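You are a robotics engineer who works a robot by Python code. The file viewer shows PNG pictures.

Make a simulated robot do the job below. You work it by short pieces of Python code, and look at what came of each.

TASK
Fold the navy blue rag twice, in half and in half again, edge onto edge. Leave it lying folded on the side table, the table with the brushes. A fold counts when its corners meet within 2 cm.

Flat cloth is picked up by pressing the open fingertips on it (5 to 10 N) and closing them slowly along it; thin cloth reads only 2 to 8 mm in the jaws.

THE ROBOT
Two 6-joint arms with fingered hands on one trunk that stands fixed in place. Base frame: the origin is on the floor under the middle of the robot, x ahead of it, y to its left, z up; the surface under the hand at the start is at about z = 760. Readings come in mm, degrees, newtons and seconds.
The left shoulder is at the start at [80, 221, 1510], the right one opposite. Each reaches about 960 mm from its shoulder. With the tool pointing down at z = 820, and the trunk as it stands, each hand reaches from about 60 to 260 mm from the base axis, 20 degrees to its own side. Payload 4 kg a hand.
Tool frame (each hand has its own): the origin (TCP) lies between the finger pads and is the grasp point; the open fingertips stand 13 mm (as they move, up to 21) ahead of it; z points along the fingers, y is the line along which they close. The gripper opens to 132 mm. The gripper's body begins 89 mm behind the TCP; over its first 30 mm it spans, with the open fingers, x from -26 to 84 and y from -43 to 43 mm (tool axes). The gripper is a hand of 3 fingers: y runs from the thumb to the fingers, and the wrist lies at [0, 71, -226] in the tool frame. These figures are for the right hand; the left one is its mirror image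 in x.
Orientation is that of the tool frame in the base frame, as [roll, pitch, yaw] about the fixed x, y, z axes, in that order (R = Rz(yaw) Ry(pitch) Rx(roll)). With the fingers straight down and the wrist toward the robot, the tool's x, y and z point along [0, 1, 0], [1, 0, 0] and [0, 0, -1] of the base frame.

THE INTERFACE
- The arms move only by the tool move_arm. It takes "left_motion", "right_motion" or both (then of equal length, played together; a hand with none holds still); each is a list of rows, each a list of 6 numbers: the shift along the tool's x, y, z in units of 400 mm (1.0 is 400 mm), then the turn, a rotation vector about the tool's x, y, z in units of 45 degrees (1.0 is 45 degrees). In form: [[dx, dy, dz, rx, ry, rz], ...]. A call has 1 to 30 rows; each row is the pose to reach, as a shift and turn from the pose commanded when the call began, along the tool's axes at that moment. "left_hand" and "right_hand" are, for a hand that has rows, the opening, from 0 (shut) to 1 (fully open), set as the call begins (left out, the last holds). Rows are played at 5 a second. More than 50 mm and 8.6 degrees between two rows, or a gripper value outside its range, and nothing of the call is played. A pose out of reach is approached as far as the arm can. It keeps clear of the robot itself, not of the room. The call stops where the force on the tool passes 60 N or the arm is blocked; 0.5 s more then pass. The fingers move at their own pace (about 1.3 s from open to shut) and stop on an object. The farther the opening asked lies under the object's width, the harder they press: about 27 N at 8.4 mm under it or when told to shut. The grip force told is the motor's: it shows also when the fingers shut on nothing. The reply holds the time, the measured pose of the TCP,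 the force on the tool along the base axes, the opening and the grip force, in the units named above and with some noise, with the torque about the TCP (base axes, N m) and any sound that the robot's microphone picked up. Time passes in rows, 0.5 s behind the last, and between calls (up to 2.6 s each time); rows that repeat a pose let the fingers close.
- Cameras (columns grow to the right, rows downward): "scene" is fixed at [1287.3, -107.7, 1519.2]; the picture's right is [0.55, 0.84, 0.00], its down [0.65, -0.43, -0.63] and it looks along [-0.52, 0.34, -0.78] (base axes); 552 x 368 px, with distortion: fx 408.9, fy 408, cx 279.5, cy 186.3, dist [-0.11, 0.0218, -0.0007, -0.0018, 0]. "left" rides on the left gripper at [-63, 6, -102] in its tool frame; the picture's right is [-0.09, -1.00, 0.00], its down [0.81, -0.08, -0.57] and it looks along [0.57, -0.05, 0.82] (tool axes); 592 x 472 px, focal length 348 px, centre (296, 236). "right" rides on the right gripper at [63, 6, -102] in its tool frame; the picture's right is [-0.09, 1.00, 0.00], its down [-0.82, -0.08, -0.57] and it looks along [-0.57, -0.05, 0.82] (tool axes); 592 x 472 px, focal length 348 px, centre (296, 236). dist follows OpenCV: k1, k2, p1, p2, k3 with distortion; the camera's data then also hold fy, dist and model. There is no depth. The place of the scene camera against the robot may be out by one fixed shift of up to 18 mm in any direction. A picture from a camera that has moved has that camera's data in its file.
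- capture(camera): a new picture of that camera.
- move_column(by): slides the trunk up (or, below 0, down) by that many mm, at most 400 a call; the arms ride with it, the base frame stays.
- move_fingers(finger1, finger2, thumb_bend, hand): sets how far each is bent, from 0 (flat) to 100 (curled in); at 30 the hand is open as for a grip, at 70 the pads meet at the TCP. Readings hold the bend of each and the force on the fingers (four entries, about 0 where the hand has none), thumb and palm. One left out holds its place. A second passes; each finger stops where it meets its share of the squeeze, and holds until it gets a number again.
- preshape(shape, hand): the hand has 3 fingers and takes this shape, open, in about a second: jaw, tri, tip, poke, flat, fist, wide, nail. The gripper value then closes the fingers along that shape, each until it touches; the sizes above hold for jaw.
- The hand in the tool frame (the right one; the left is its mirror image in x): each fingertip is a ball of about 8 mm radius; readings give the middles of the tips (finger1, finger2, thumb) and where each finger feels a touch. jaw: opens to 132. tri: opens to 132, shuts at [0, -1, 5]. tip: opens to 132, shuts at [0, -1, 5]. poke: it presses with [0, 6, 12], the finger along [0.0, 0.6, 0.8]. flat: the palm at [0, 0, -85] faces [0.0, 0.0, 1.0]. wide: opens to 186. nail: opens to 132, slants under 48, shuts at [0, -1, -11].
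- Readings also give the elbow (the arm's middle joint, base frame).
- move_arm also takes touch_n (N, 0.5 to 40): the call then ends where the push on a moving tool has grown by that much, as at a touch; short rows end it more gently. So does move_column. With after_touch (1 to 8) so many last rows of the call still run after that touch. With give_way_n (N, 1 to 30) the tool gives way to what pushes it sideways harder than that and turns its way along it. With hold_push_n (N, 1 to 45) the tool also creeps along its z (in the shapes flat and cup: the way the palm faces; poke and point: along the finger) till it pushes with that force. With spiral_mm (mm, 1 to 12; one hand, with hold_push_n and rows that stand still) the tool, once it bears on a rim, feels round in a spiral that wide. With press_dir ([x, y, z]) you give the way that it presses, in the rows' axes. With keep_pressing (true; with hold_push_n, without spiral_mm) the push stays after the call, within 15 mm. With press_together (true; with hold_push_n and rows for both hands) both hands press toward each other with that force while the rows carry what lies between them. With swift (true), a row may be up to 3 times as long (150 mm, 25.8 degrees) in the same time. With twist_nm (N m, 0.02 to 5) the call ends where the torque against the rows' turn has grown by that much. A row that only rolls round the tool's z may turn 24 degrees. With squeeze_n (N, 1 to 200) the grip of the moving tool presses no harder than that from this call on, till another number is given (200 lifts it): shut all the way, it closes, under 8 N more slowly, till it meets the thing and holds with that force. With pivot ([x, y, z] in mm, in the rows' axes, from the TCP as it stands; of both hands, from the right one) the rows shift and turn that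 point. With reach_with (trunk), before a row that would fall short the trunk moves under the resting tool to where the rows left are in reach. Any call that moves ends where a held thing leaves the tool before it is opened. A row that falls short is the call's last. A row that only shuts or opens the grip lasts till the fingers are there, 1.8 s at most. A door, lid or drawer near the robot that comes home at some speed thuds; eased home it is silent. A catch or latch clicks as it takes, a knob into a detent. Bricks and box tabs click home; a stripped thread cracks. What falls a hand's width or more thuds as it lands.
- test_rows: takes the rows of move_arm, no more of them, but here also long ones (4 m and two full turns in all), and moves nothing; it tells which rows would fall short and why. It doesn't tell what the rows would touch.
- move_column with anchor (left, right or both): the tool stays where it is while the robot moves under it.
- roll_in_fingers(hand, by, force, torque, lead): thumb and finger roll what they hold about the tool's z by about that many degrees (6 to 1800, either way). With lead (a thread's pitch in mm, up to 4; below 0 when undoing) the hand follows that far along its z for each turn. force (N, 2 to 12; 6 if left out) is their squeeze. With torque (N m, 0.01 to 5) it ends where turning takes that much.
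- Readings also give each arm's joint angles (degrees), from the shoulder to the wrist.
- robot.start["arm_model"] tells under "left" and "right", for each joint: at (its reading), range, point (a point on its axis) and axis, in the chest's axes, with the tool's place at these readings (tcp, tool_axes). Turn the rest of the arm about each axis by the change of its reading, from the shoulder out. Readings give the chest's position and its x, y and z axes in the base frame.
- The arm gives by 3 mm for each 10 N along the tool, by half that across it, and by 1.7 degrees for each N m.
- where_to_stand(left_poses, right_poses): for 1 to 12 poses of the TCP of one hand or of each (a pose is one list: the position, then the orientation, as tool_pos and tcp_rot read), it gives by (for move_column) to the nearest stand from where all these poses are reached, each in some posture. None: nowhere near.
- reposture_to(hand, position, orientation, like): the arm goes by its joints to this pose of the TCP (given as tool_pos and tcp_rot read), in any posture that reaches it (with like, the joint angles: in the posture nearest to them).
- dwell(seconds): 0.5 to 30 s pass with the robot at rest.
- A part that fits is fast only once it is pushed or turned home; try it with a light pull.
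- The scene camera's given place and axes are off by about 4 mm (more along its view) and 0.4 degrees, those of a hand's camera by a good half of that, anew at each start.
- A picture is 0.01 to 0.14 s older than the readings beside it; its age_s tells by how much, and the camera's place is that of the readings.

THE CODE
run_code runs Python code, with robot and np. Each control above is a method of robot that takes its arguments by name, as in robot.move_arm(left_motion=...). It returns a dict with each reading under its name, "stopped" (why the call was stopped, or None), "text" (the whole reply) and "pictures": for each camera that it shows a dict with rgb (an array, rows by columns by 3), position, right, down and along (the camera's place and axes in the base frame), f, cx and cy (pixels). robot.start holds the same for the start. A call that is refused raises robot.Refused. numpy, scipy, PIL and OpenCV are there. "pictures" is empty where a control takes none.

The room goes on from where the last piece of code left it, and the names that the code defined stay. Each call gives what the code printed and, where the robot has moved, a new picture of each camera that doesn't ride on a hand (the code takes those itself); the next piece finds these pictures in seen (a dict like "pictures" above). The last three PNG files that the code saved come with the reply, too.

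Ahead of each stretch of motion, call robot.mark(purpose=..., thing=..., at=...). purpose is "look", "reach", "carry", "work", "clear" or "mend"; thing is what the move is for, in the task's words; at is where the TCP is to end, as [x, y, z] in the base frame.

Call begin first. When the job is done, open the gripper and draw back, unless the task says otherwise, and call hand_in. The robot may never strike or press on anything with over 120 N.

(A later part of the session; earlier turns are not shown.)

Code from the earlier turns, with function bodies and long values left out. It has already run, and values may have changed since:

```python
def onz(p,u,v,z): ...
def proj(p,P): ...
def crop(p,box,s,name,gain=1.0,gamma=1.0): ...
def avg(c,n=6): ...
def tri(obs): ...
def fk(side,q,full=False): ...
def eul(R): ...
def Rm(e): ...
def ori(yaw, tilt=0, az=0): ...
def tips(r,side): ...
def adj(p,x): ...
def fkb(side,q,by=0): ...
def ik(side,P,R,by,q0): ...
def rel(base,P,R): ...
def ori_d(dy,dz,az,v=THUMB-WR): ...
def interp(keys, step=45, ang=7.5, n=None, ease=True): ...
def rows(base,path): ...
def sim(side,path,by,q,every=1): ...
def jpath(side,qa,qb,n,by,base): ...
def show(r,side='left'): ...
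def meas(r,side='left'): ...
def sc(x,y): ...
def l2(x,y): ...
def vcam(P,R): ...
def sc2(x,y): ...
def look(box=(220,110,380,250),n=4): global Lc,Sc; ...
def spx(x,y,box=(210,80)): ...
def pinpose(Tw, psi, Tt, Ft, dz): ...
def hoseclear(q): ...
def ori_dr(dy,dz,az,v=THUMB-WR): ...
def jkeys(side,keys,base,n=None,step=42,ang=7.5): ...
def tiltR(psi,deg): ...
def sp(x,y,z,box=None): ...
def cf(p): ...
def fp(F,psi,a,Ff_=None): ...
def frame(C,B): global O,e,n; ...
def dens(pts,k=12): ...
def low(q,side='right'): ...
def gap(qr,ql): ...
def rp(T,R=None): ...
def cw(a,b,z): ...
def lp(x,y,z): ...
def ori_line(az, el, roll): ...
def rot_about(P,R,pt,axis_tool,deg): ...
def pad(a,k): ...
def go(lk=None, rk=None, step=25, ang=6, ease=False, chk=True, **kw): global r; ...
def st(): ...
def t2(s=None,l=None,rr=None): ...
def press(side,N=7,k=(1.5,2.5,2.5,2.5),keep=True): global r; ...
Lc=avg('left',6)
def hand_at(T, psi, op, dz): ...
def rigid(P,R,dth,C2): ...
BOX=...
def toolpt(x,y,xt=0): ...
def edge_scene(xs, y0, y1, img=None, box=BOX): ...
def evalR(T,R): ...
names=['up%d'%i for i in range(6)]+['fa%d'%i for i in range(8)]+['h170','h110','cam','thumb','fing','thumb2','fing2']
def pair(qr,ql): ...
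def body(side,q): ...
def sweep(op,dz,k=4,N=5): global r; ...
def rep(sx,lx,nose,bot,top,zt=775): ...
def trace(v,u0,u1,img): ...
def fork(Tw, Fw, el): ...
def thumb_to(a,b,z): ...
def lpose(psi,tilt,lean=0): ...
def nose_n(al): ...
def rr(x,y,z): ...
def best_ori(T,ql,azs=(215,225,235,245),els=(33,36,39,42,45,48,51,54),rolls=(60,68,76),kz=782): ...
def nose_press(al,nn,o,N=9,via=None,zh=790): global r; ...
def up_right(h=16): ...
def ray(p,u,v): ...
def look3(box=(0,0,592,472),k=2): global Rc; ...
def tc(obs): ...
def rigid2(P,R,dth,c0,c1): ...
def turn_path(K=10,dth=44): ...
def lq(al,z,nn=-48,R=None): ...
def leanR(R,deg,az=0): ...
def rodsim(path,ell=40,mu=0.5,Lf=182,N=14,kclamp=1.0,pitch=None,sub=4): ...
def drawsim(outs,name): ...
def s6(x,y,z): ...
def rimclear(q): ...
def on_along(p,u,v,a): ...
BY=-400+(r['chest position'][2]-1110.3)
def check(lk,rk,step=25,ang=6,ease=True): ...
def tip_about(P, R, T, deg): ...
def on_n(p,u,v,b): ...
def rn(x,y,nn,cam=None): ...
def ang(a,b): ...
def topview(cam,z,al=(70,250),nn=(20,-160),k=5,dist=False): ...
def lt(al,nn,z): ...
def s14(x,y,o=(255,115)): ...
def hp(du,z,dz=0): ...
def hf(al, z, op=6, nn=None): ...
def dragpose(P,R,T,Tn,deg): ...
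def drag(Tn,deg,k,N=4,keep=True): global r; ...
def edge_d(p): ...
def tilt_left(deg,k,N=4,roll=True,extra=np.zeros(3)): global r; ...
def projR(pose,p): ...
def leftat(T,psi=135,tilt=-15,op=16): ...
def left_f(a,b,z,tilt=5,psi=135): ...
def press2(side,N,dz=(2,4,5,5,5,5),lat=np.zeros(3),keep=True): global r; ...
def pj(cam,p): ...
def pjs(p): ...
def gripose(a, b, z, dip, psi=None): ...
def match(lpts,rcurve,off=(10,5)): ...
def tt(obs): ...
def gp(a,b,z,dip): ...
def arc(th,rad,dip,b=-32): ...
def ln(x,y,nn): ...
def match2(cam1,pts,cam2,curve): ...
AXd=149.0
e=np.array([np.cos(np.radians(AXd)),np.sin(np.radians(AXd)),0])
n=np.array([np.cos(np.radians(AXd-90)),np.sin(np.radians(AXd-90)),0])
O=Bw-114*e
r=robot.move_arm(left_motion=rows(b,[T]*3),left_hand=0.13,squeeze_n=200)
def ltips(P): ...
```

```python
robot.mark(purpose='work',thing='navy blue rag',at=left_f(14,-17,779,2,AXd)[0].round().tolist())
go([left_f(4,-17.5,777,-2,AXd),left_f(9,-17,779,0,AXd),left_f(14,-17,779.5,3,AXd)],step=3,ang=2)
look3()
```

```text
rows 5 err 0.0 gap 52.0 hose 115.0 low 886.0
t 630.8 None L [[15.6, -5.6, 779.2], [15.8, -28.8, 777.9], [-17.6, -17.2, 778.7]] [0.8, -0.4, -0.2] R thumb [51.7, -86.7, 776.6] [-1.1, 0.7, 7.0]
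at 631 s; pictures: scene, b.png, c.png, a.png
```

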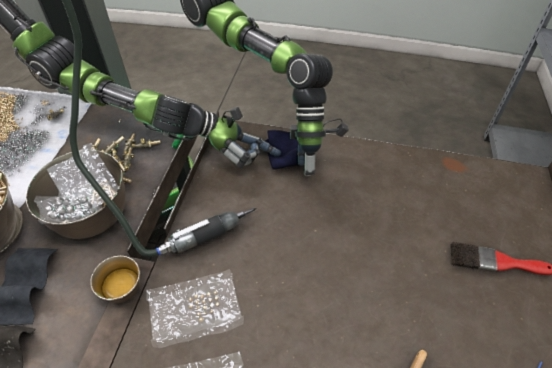

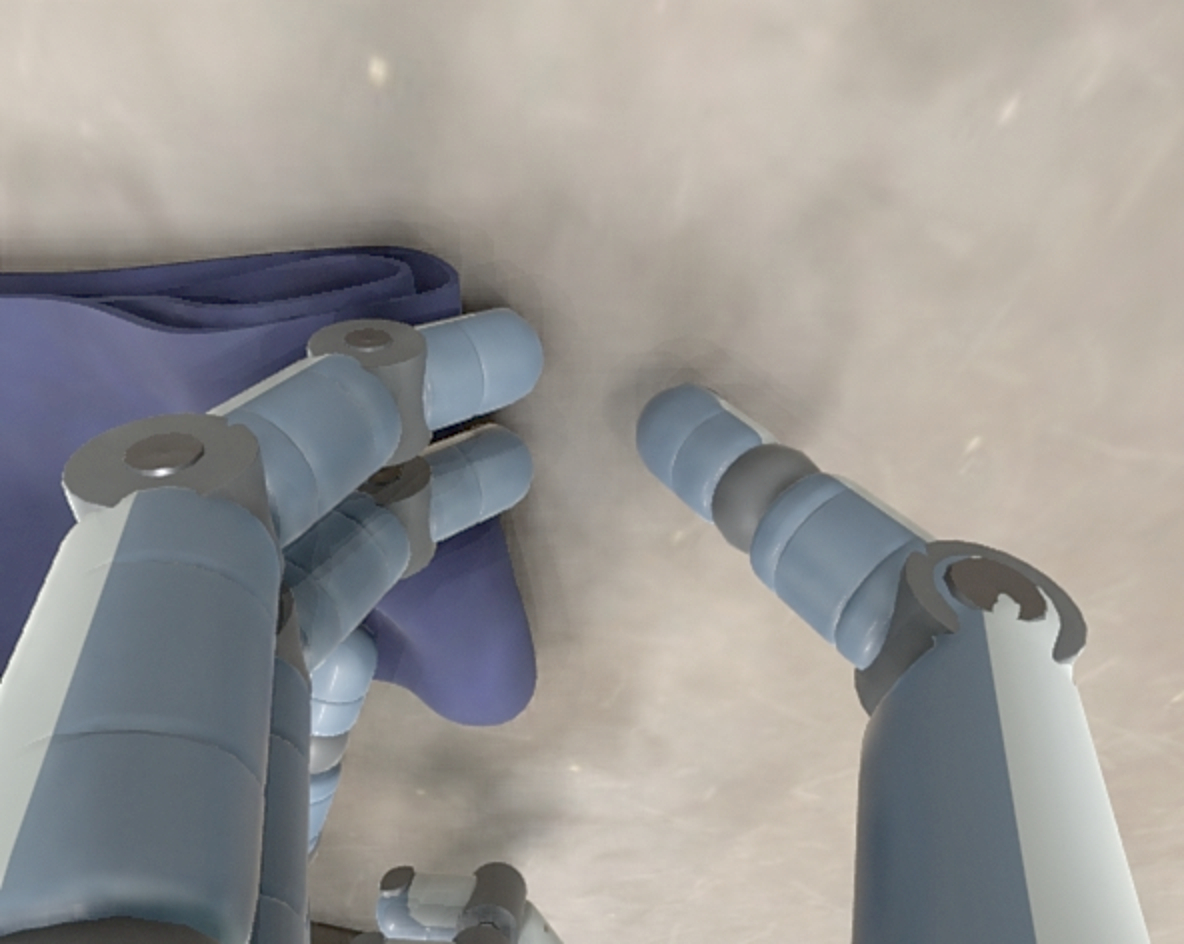

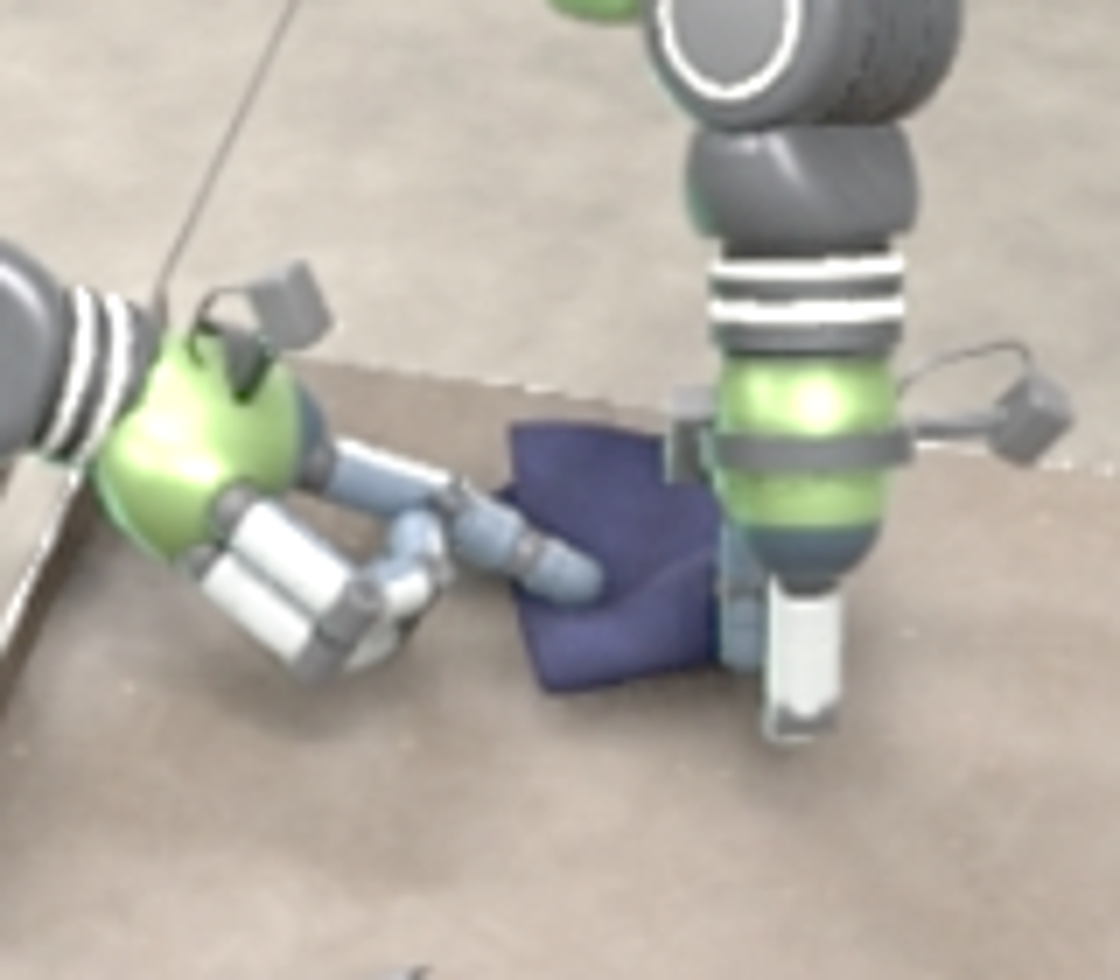

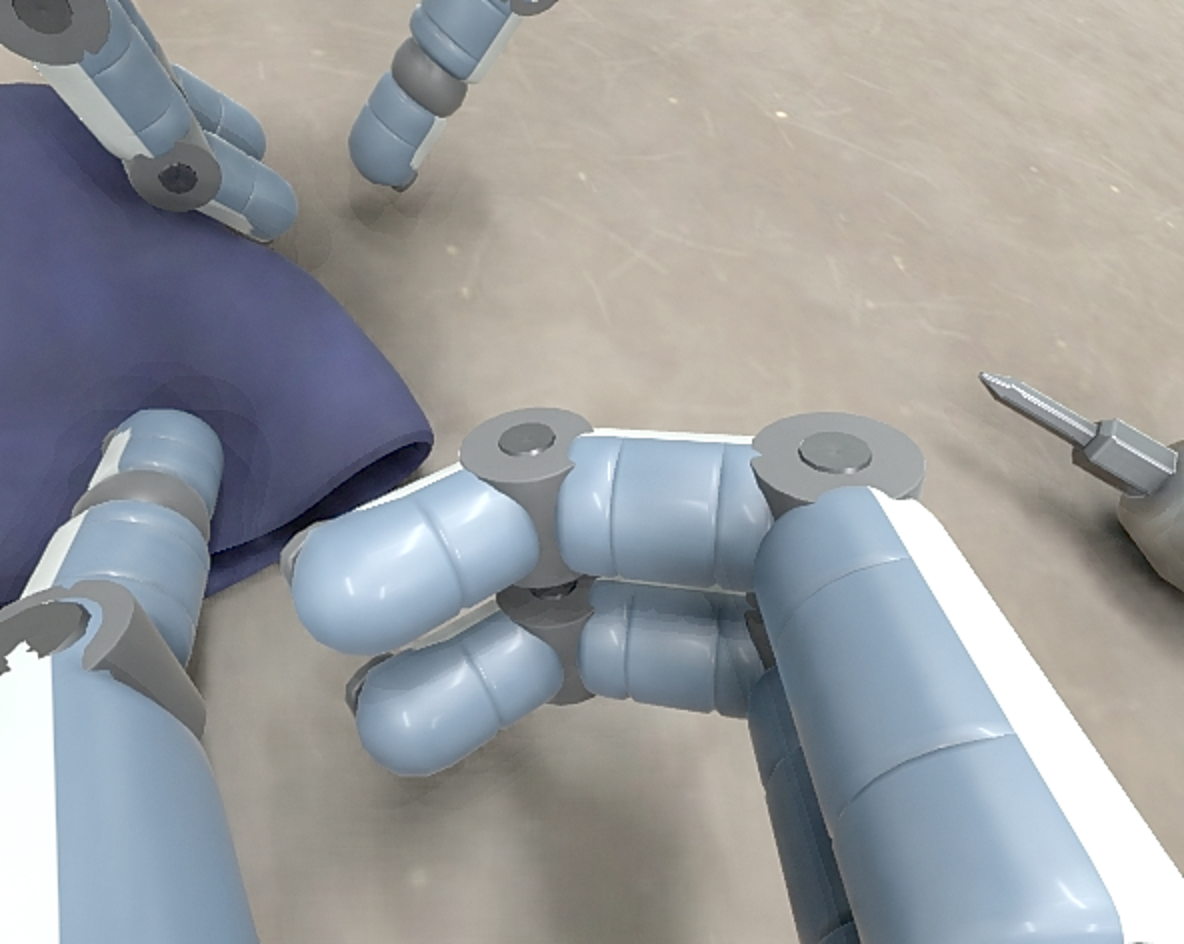

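```python
print('outer tip',lp(460,278,772),'inner',lp(414,275,772))
robot.mark(purpose='work',thing='navy blue rag',at=left_f(16,-17,774,3,AXd)[0].round().tolist())
press2('left',8,dz=(2,4,5,5,5),keep=False)
look3()
```

```text
outer tip [ 21.2   3.7 772. ] inner [ 28.8   3.4 772. ]
t 632.4 None L [[12.3, -6.3, 770.8], [12.8, -30.0, 770.9], [-20.0, -17.7, 769.9]] [0.3, -0.8, 10.2] R thumb [52.0, -87.2, 776.8] [-0.1, -0.6, 6.1]
at 632 s; pictures: scene, b.png, c.png, a.png
```

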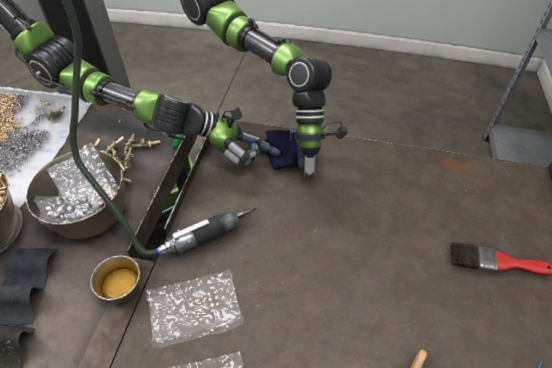

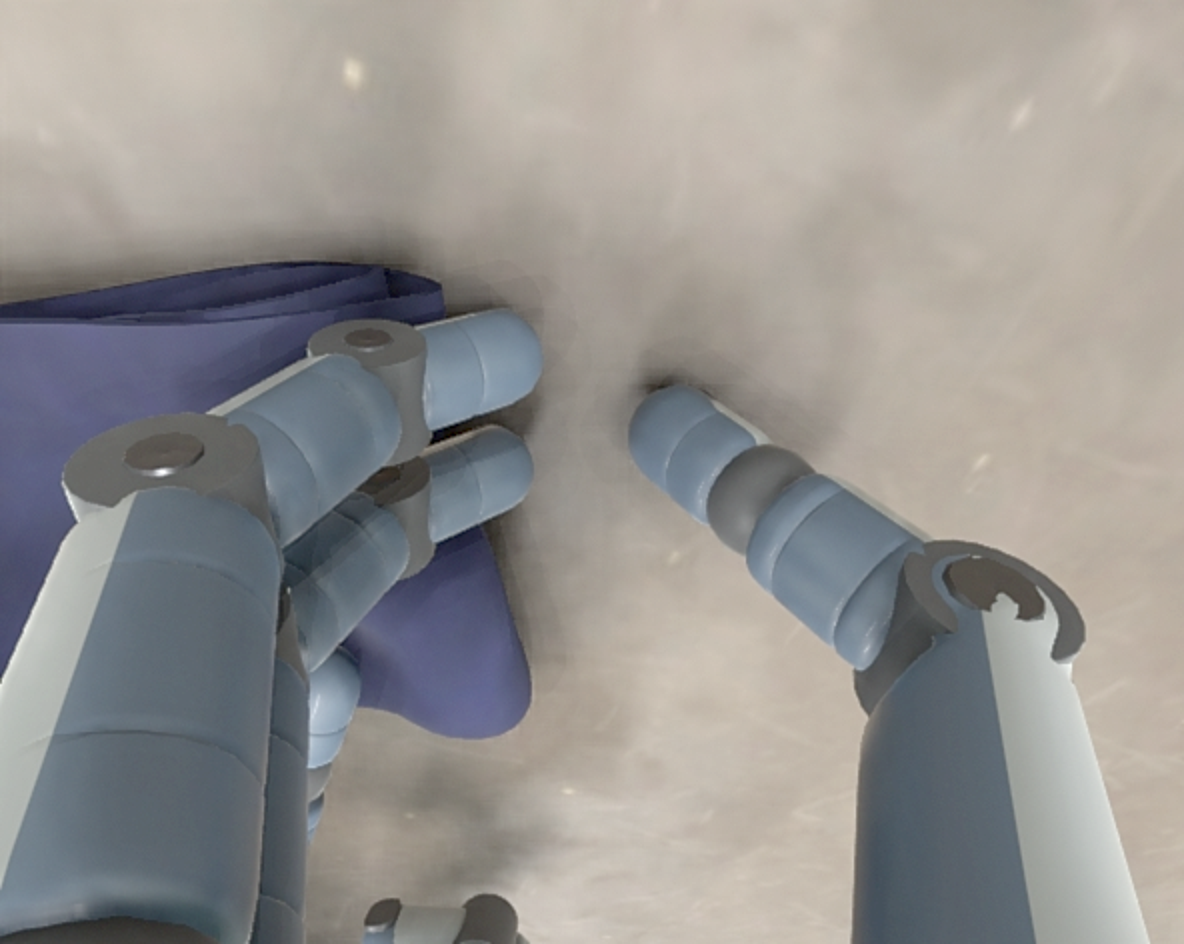

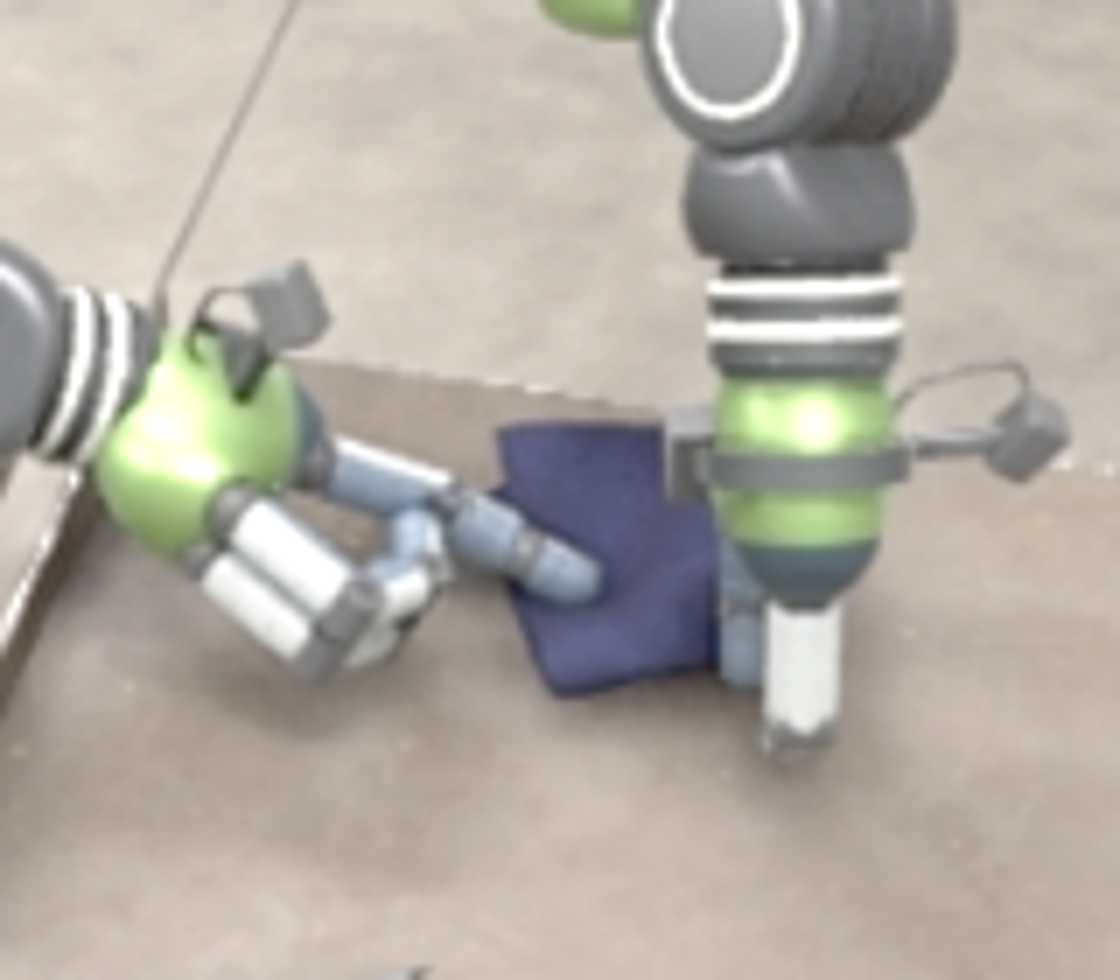

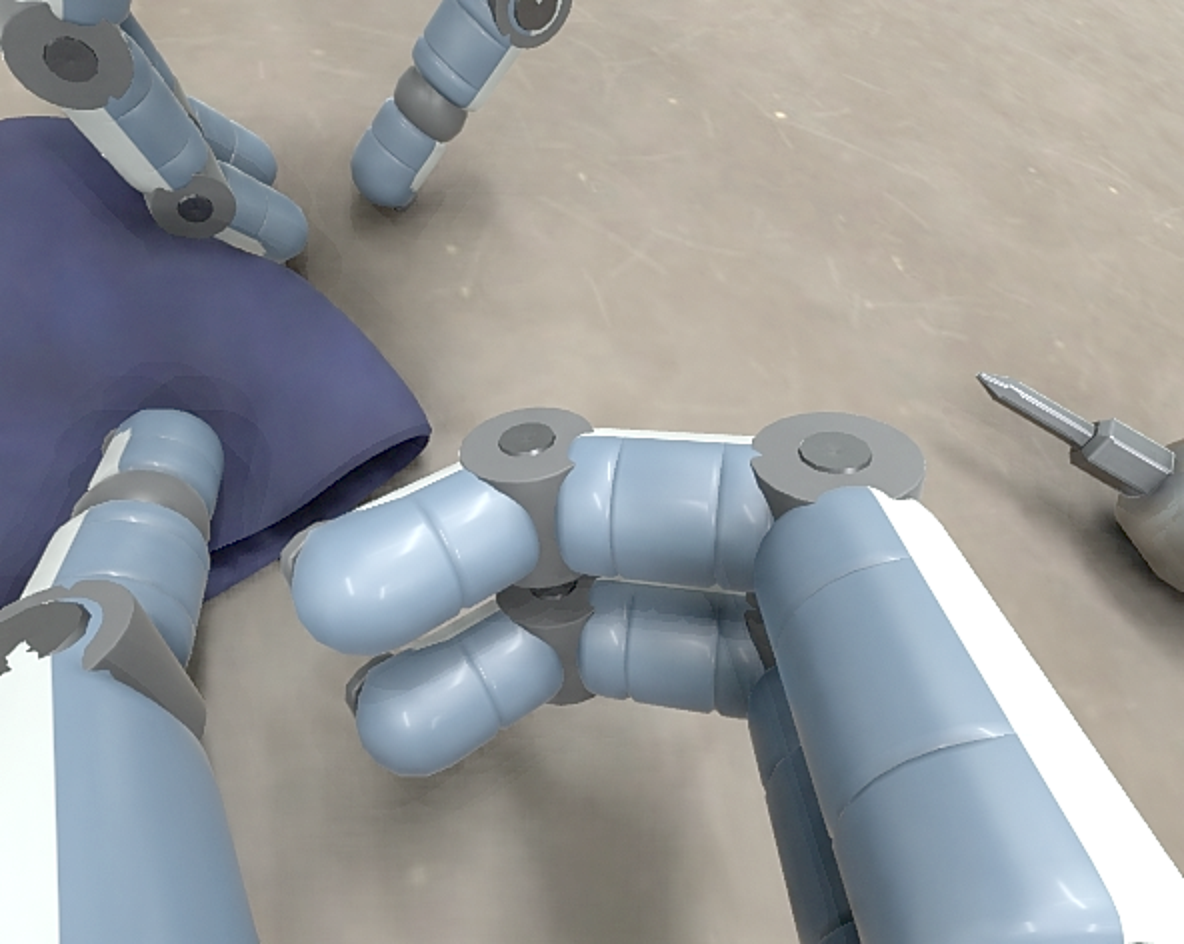

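```python
crop(Lc,(80,115,260,185),6,'a.png',1.7,0.55)
robot.mark(purpose='look',thing='navy blue rag',at=gp(140,-52,848,62)[0].round().tolist())
Vp=gripose(142,-55,850,62,psi=158)
go([left_f(10,-18,798,2,AXd),left_f(30,-24,835,-4,151),left_f(100,-42,850,-18,155),Vp],step=30,ease=True)
look(BOX)
```

```text
rows 10 err 0.0 gap 53.0 hose 115.0 low 886.0
t 635.0 None L [[160.3, -45.5, 840.8], [157.1, -69.0, 840.8], [129.0, -52.0, 856.9]] [-0.1, 0.3, 0.2] R thumb [51.6, -86.5, 776.7] [-0.8, 0.1, 5.5]
at 635 s; pictures: scene, a.png, b.png, c.png
```

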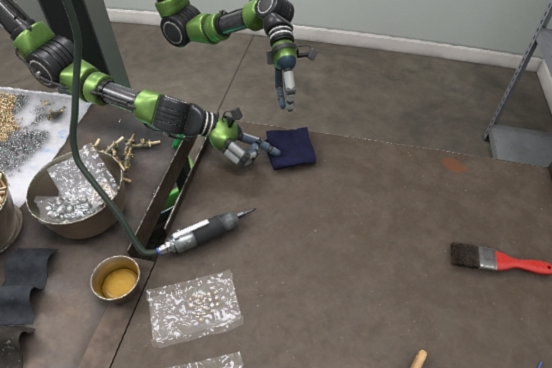

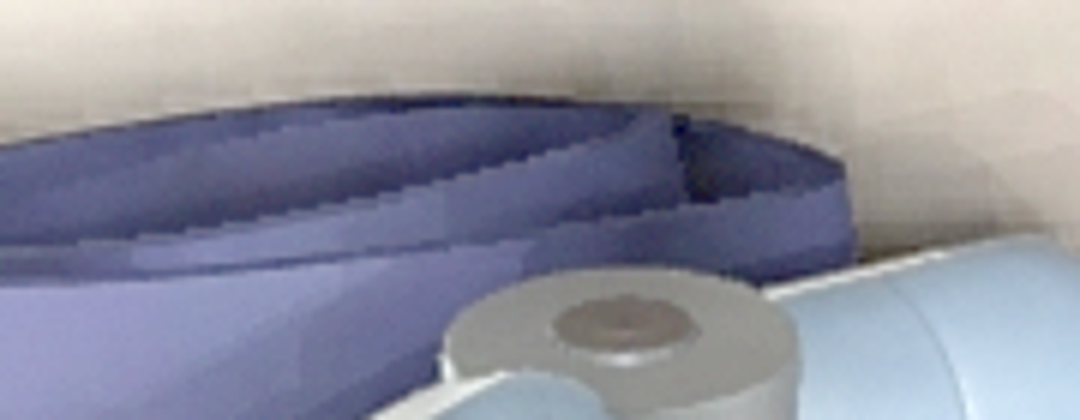

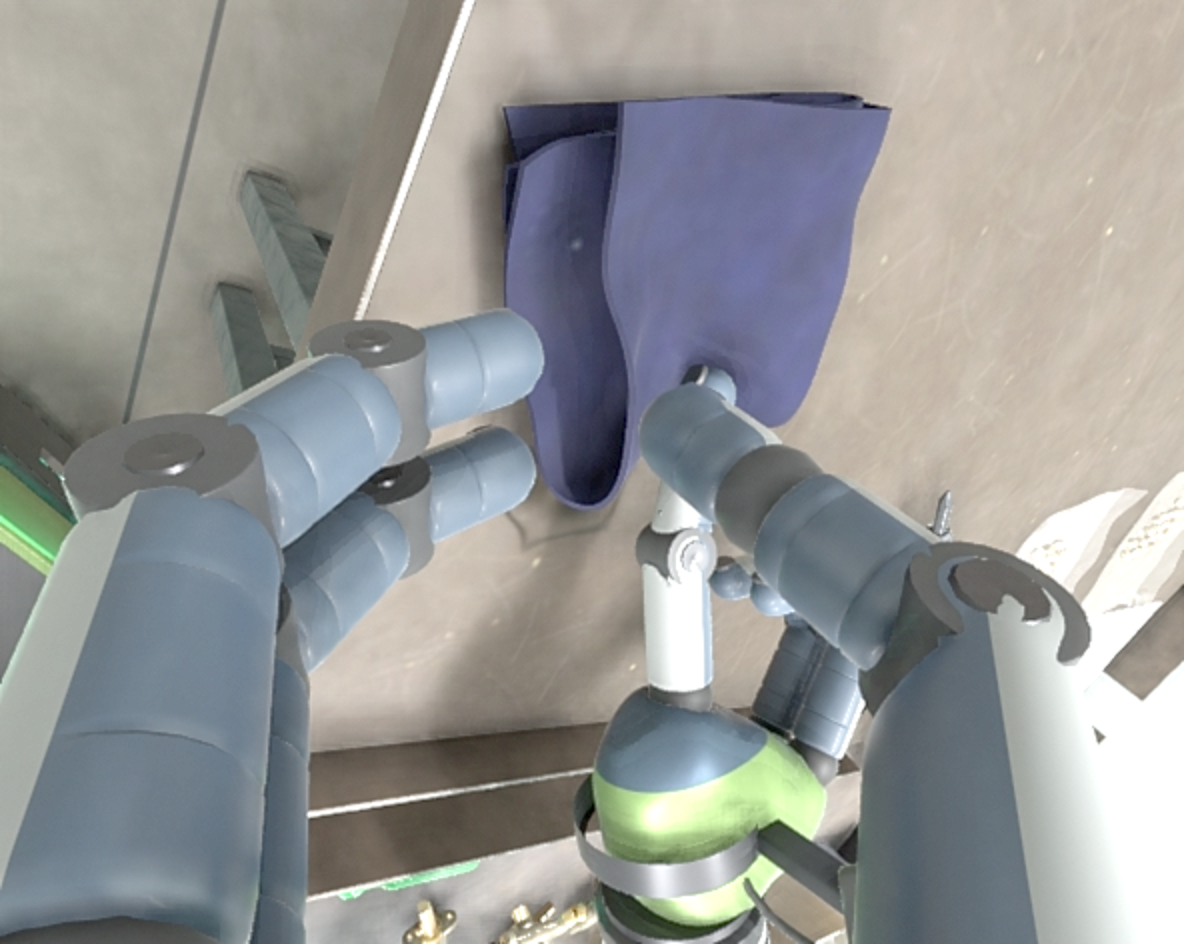

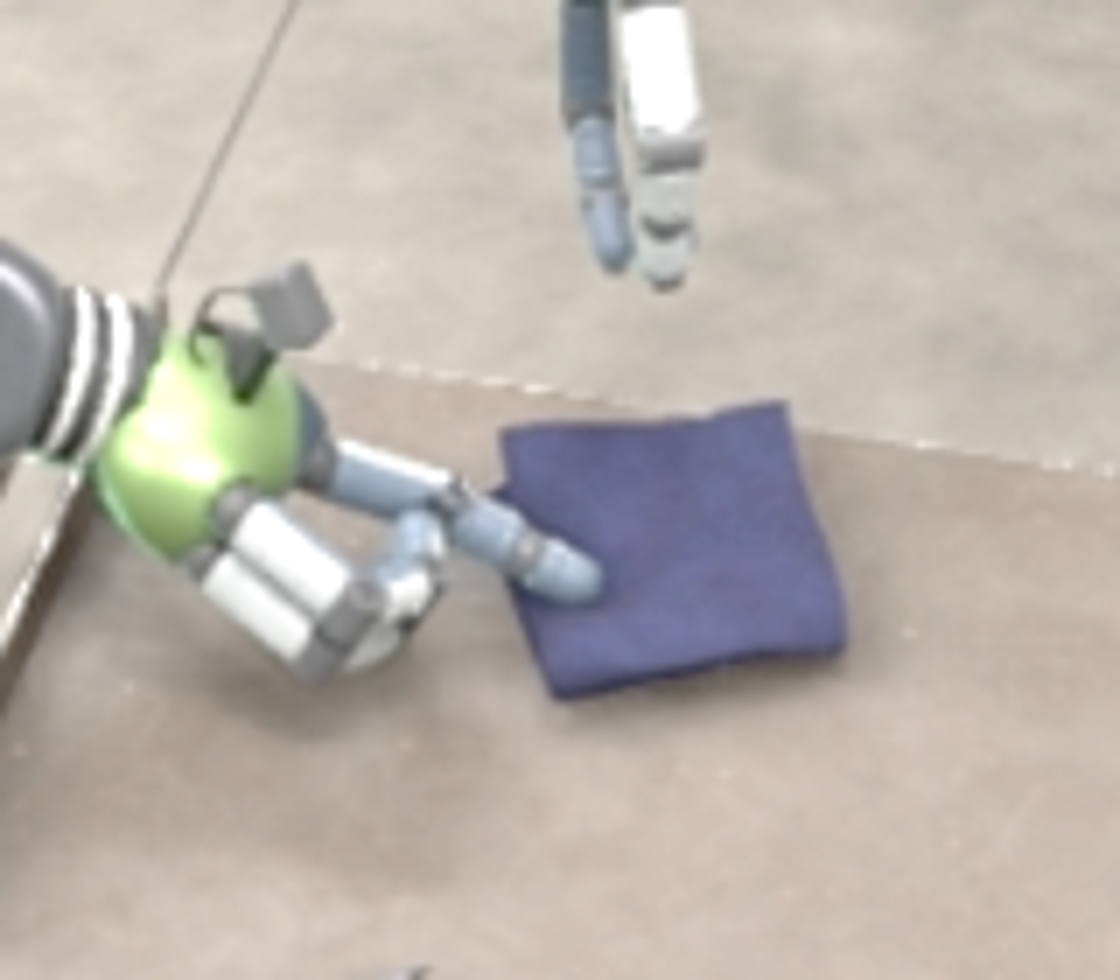

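```python
Rc=avg('right',2); crop(Rc,(0,0,592,472),2,'a.png',1.25,0.62)
crop(Lc,(235,35,455,265),5,'b.png',1.6,0.55)
Bw=onz(Lc,*l2(503,107),763.5); E2=onz(Lc,*l2(830,92),763)
d=Bw-E2; print('az',np.degrees(np.arctan2(d[1],d[0])))
def setframe(Bw,az):
    global AXd,e,n,O
    AXd=az; e=np.array([np.cos(np.radians(AXd)),np.sin(np.radians(AXd)),0]); n=np.array([np.cos(np.radians(AXd-90)),np.sin(np.radians(AXd-90)),0]); O=np.array(Bw,float)-114*e; O[2]=0
setframe(Bw,160.0)
print('O',O,'edge',edge_d(Bw)); st()
print('B',lp(503,107,763.5),'A',lp(506,166,767),'D',[lp(518,164,z).tolist() for z in (772,778,785)])
print('C',t2(s=(786,401),l=(620,102)),'NR',t2(s=(501,431),l=(585,510)))
print('outer tip',[lp(891,108,z).tolist() for z in (768,774,780)],'inner',[lp(863,99,z).tolist() for z in (768,774)])
print('scene tip',cf(sp(847,645,772)),cf(sp(555,698,770)),'NL',cf(sp(488,490,764)))
```

```text
az 161.55616071387385
O [777.10719081 351.7942864    0.        ] edge 17.463875294198264
t 635.0 None L [[145.5, -24.1, 840.8], [146.9, -47.8, 840.8], [116.1, -36.4, 856.9]] [-0.1, 0.3, 0.2] R thumb [46.7, -85.0, 776.7] [-0.8, 0.1, 5.5]
B [114.   -0.  763.5] A [114.7 -12.6 767. ] D [[113.6, -11.0, 772.0], [116.1, -9.6, 778.0], [119.0, -8.0, 785.0]]
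C ([99.7, 6.7, 795.6], 0.9) NR ([103.5, -99.9, 800.1], 1.1)
outer tip [[-13.0, -0.9, 768.0], [-6.2, 0.1, 774.0], [0.6, 1.2, 780.0]] inner [[-0.0, 1.7, 768.0], [6.3, 2.6, 774.0]]
scene tip [ -2.7   2.6 772. ] [  -2.2 -102.9  770. ] NL [ 109.9 -103.3  764. ]
at 635 s; pictures: a.png, b.png
```

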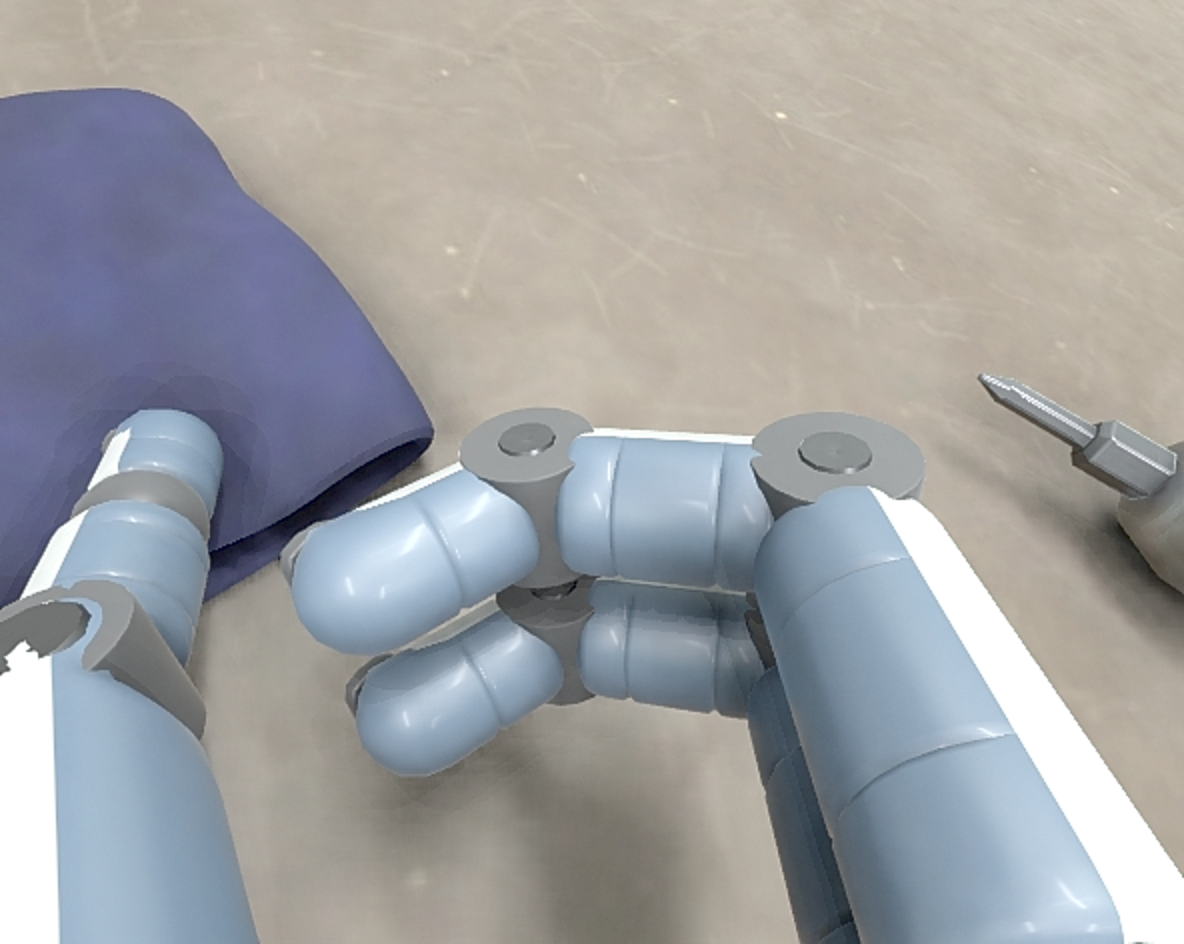

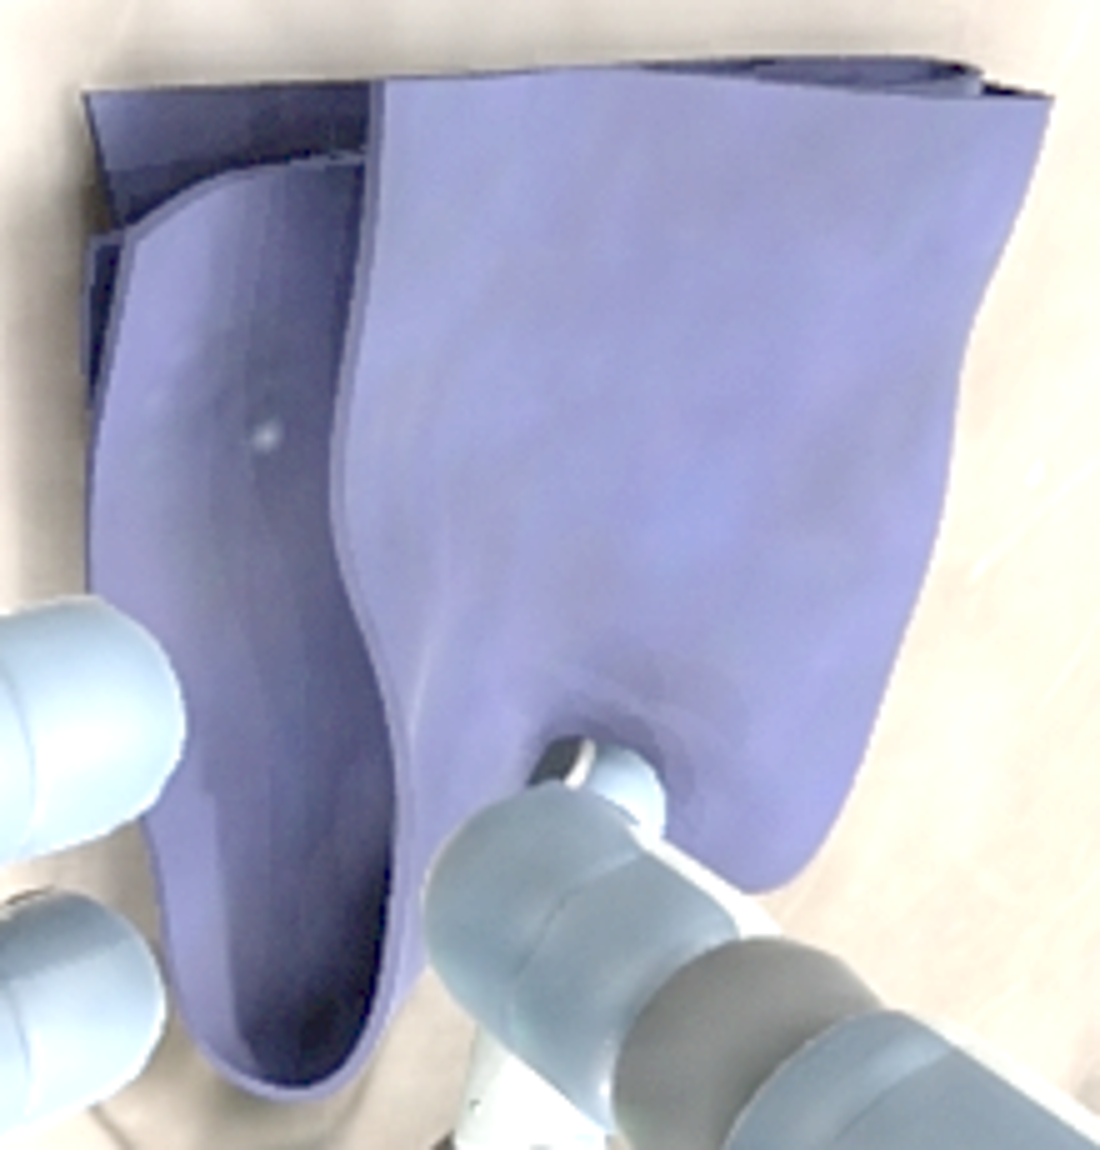

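```python
qr=np.array(r['right_joint angles'])
c,rad=body('right',qr)
for nm,ci,ri in zip(names,c,rad): 
    if cf(ci)[1]>-260: print(nm,cf(ci).round().tolist(),ri)
for psi in (70,85):
  for tilt in (-5,-15):
    T=left_f(90,-97,776,tilt,psi); ql,e1=ik('left',*T,BY,np.array(r['left_joint angles'])); print(psi,tilt,round(e1,1),ql.round(),pair(qr,ql),ltips(T), 'thumb knuckles',[cf(T[0]+T[1]@np.array(k)).tolist() for k in [(0,-45,-25),(0,-50,-50),(-63,6,-102)]])
```

```text
h110 [69.0, -205.0, 841.0] 45
cam [55.0, -173.0, 895.0] 25
thumb [47.0, -87.0, 775.0] 10
fing [-4.0, -170.0, 817.0] 28
thumb2 [64.0, -125.0, 797.0] 13
fing2 [16.0, -195.0, 832.0] 28
70 -5 16.5 [  13.   44.    0.   51.   42. -116.   70.] (1, 'thumb2', [674.0, 256.0, 797.0], 'thumb2', [656.0, 247.0, 815.0]) [[78.4, -96.1, 776.1], [102.1, -95.6, 776.3], [89.7, -129.9, 779.6]] thumb knuckles [[89.9, -154.7, 810.9], [89.9, -157.5, 836.2], [26.9, -97.2, 883.1]]
70 -15 14.9 [  16.   52.    0.   33.   48. -116.   64.] (2, 'thumb', [703.0, 286.0, 775.0], 'fing', [671.0, 291.0, 770.0]) [[78.4, -96.1, 776.0], [102.1, -95.6, 776.0], [89.7, -128.7, 785.2]] thumb knuckles [[89.9, -147.8, 820.4], [89.9, -146.2, 845.8], [26.9, -78.6, 881.5]]
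85 -5 0.0 [  14.   38.    0.   63.   46. -111.   85.] (2, 'thumb2', [674.0, 256.0, 797.0], 'thumb', [657.0, 262.0, 779.0]) [[79.0, -93.2, 776.1], [102.0, -98.8, 776.3], [81.2, -128.7, 779.6]] thumb knuckles [[75.0, -152.7, 810.9], [74.2, -155.4, 836.2], [29.0, -80.9, 883.1]]
85 -15 0.0 [  17.   41.    0.   56.   55. -112.   82.] (-1, 'thumb2', [674.0, 256.0, 797.0], 'thumb', [657.0, 263.0, 784.0]) [[79.0, -93.2, 776.0], [102.1, -98.8, 776.0], [81.5, -127.6, 785.2]] thumb knuckles [[76.8, -146.0, 820.4], [77.2, -144.5, 845.8], [33.8, -62.9, 881.5]]
at 635 s; pictures: none, as the robot has not moved
```

```python
F2=np.array([12.,7,5.5])
def f2(a,b,z,tilt=-12,psi=None):
    R=tiltR(AXd if psi is None else psi,tilt); return (cw(a,b,z)-R@F2,R)
K=[f2(105,-72,846,-20),f2(82,-80,826,-12),f2(83,-84,813,-12),f2(93,-90,799,-12),f2(99,-95,789,-12)]
print([cf(K[-1][0]+K[-1][1]@np.array(t)).tolist() for t in [(-12,7,5.5),(12,7,5.5),(0,-9,5)]])
LH=8
_=check(K+[f2(102,-97,776)],None,step=22)
robot.mark(purpose='work',thing='navy blue rag',at=K[-1][0].round().tolist())
go(K[:3],step=22,ease=True,left_hand=0.01)
go(K[3:],step=7)
look3()
```

```text
[[99.0, -71.0, 789.0], [99.0, -95.0, 789.0], [83.5, -83.0, 792.8]]
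[128.0, -41.0, 853.0] [46.0, -85.0, 777.0] 0.0 0.0 (84, 'thumb2') low 888 rim 51 hose 115 kn 795
[117.0, -50.0, 853.0] [46.0, -85.0, 777.0] 0.0 0.0 (72, 'thumb2') low 888 rim 51 hose 115 kn 795
[102.0, -59.0, 854.0] [46.0, -85.0, 777.0] 0.0 0.0 (58, 'thumb2') low 888 rim 51 hose 115 kn 795
[86.0, -64.0, 847.0] [46.0, -85.0, 777.0] 0.0 0.0 (44, 'thumb2') low 888 rim 51 hose 115 kn 795
[76.0, -68.0, 832.0] [46.0, -85.0, 777.0] 0.0 0.0 (30, 'thumb2') low 888 rim 51 hose 115 kn 795
[80.0, -74.0, 815.0] [46.0, -85.0, 777.0] 0.0 0.0 (22, 'thumb2') low 888 rim 51 hose 115 kn 795
[90.0, -81.0, 801.0] [46.0, -85.0, 777.0] 0.0 0.0 (21, 'thumb2') low 888 rim 51 hose 115 kn 795
[95.0, -84.0, 789.0] [46.0, -85.0, 777.0] 0.0 0.0 (22, 'thumb') low 888 rim 51 hose 115 kn 795
[96.0, -85.0, 783.0] [46.0, -85.0, 777.0] 0.0 0.0 (22, 'thumb') low 888 rim 51 hose 115 kn 795
rows 7 err 0.0 gap 25.0 hose 115.0 low 886.0
t 637.2 None L [[79.3, -61.5, 816.5], [77.7, -85.8, 816.1], [78.9, -74.1, 819.3]] [0.1, -0.1, 0.2] R thumb [46.7, -85.0, 776.7] [-0.7, 0.2, 7.2]
rows 5 err 0.0 gap 22.0 hose 115.0 low 886.0
t 638.6 None L [[93.2, -69.0, 790.7], [91.6, -93.3, 790.5], [92.8, -81.6, 793.6]] [0.0, 0.1, -0.2] R thumb [46.7, -85.0, 776.7] [0.1, 0.0, 5.5]
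at 639 s; pictures: scene, b.png, c.png, a.png
```

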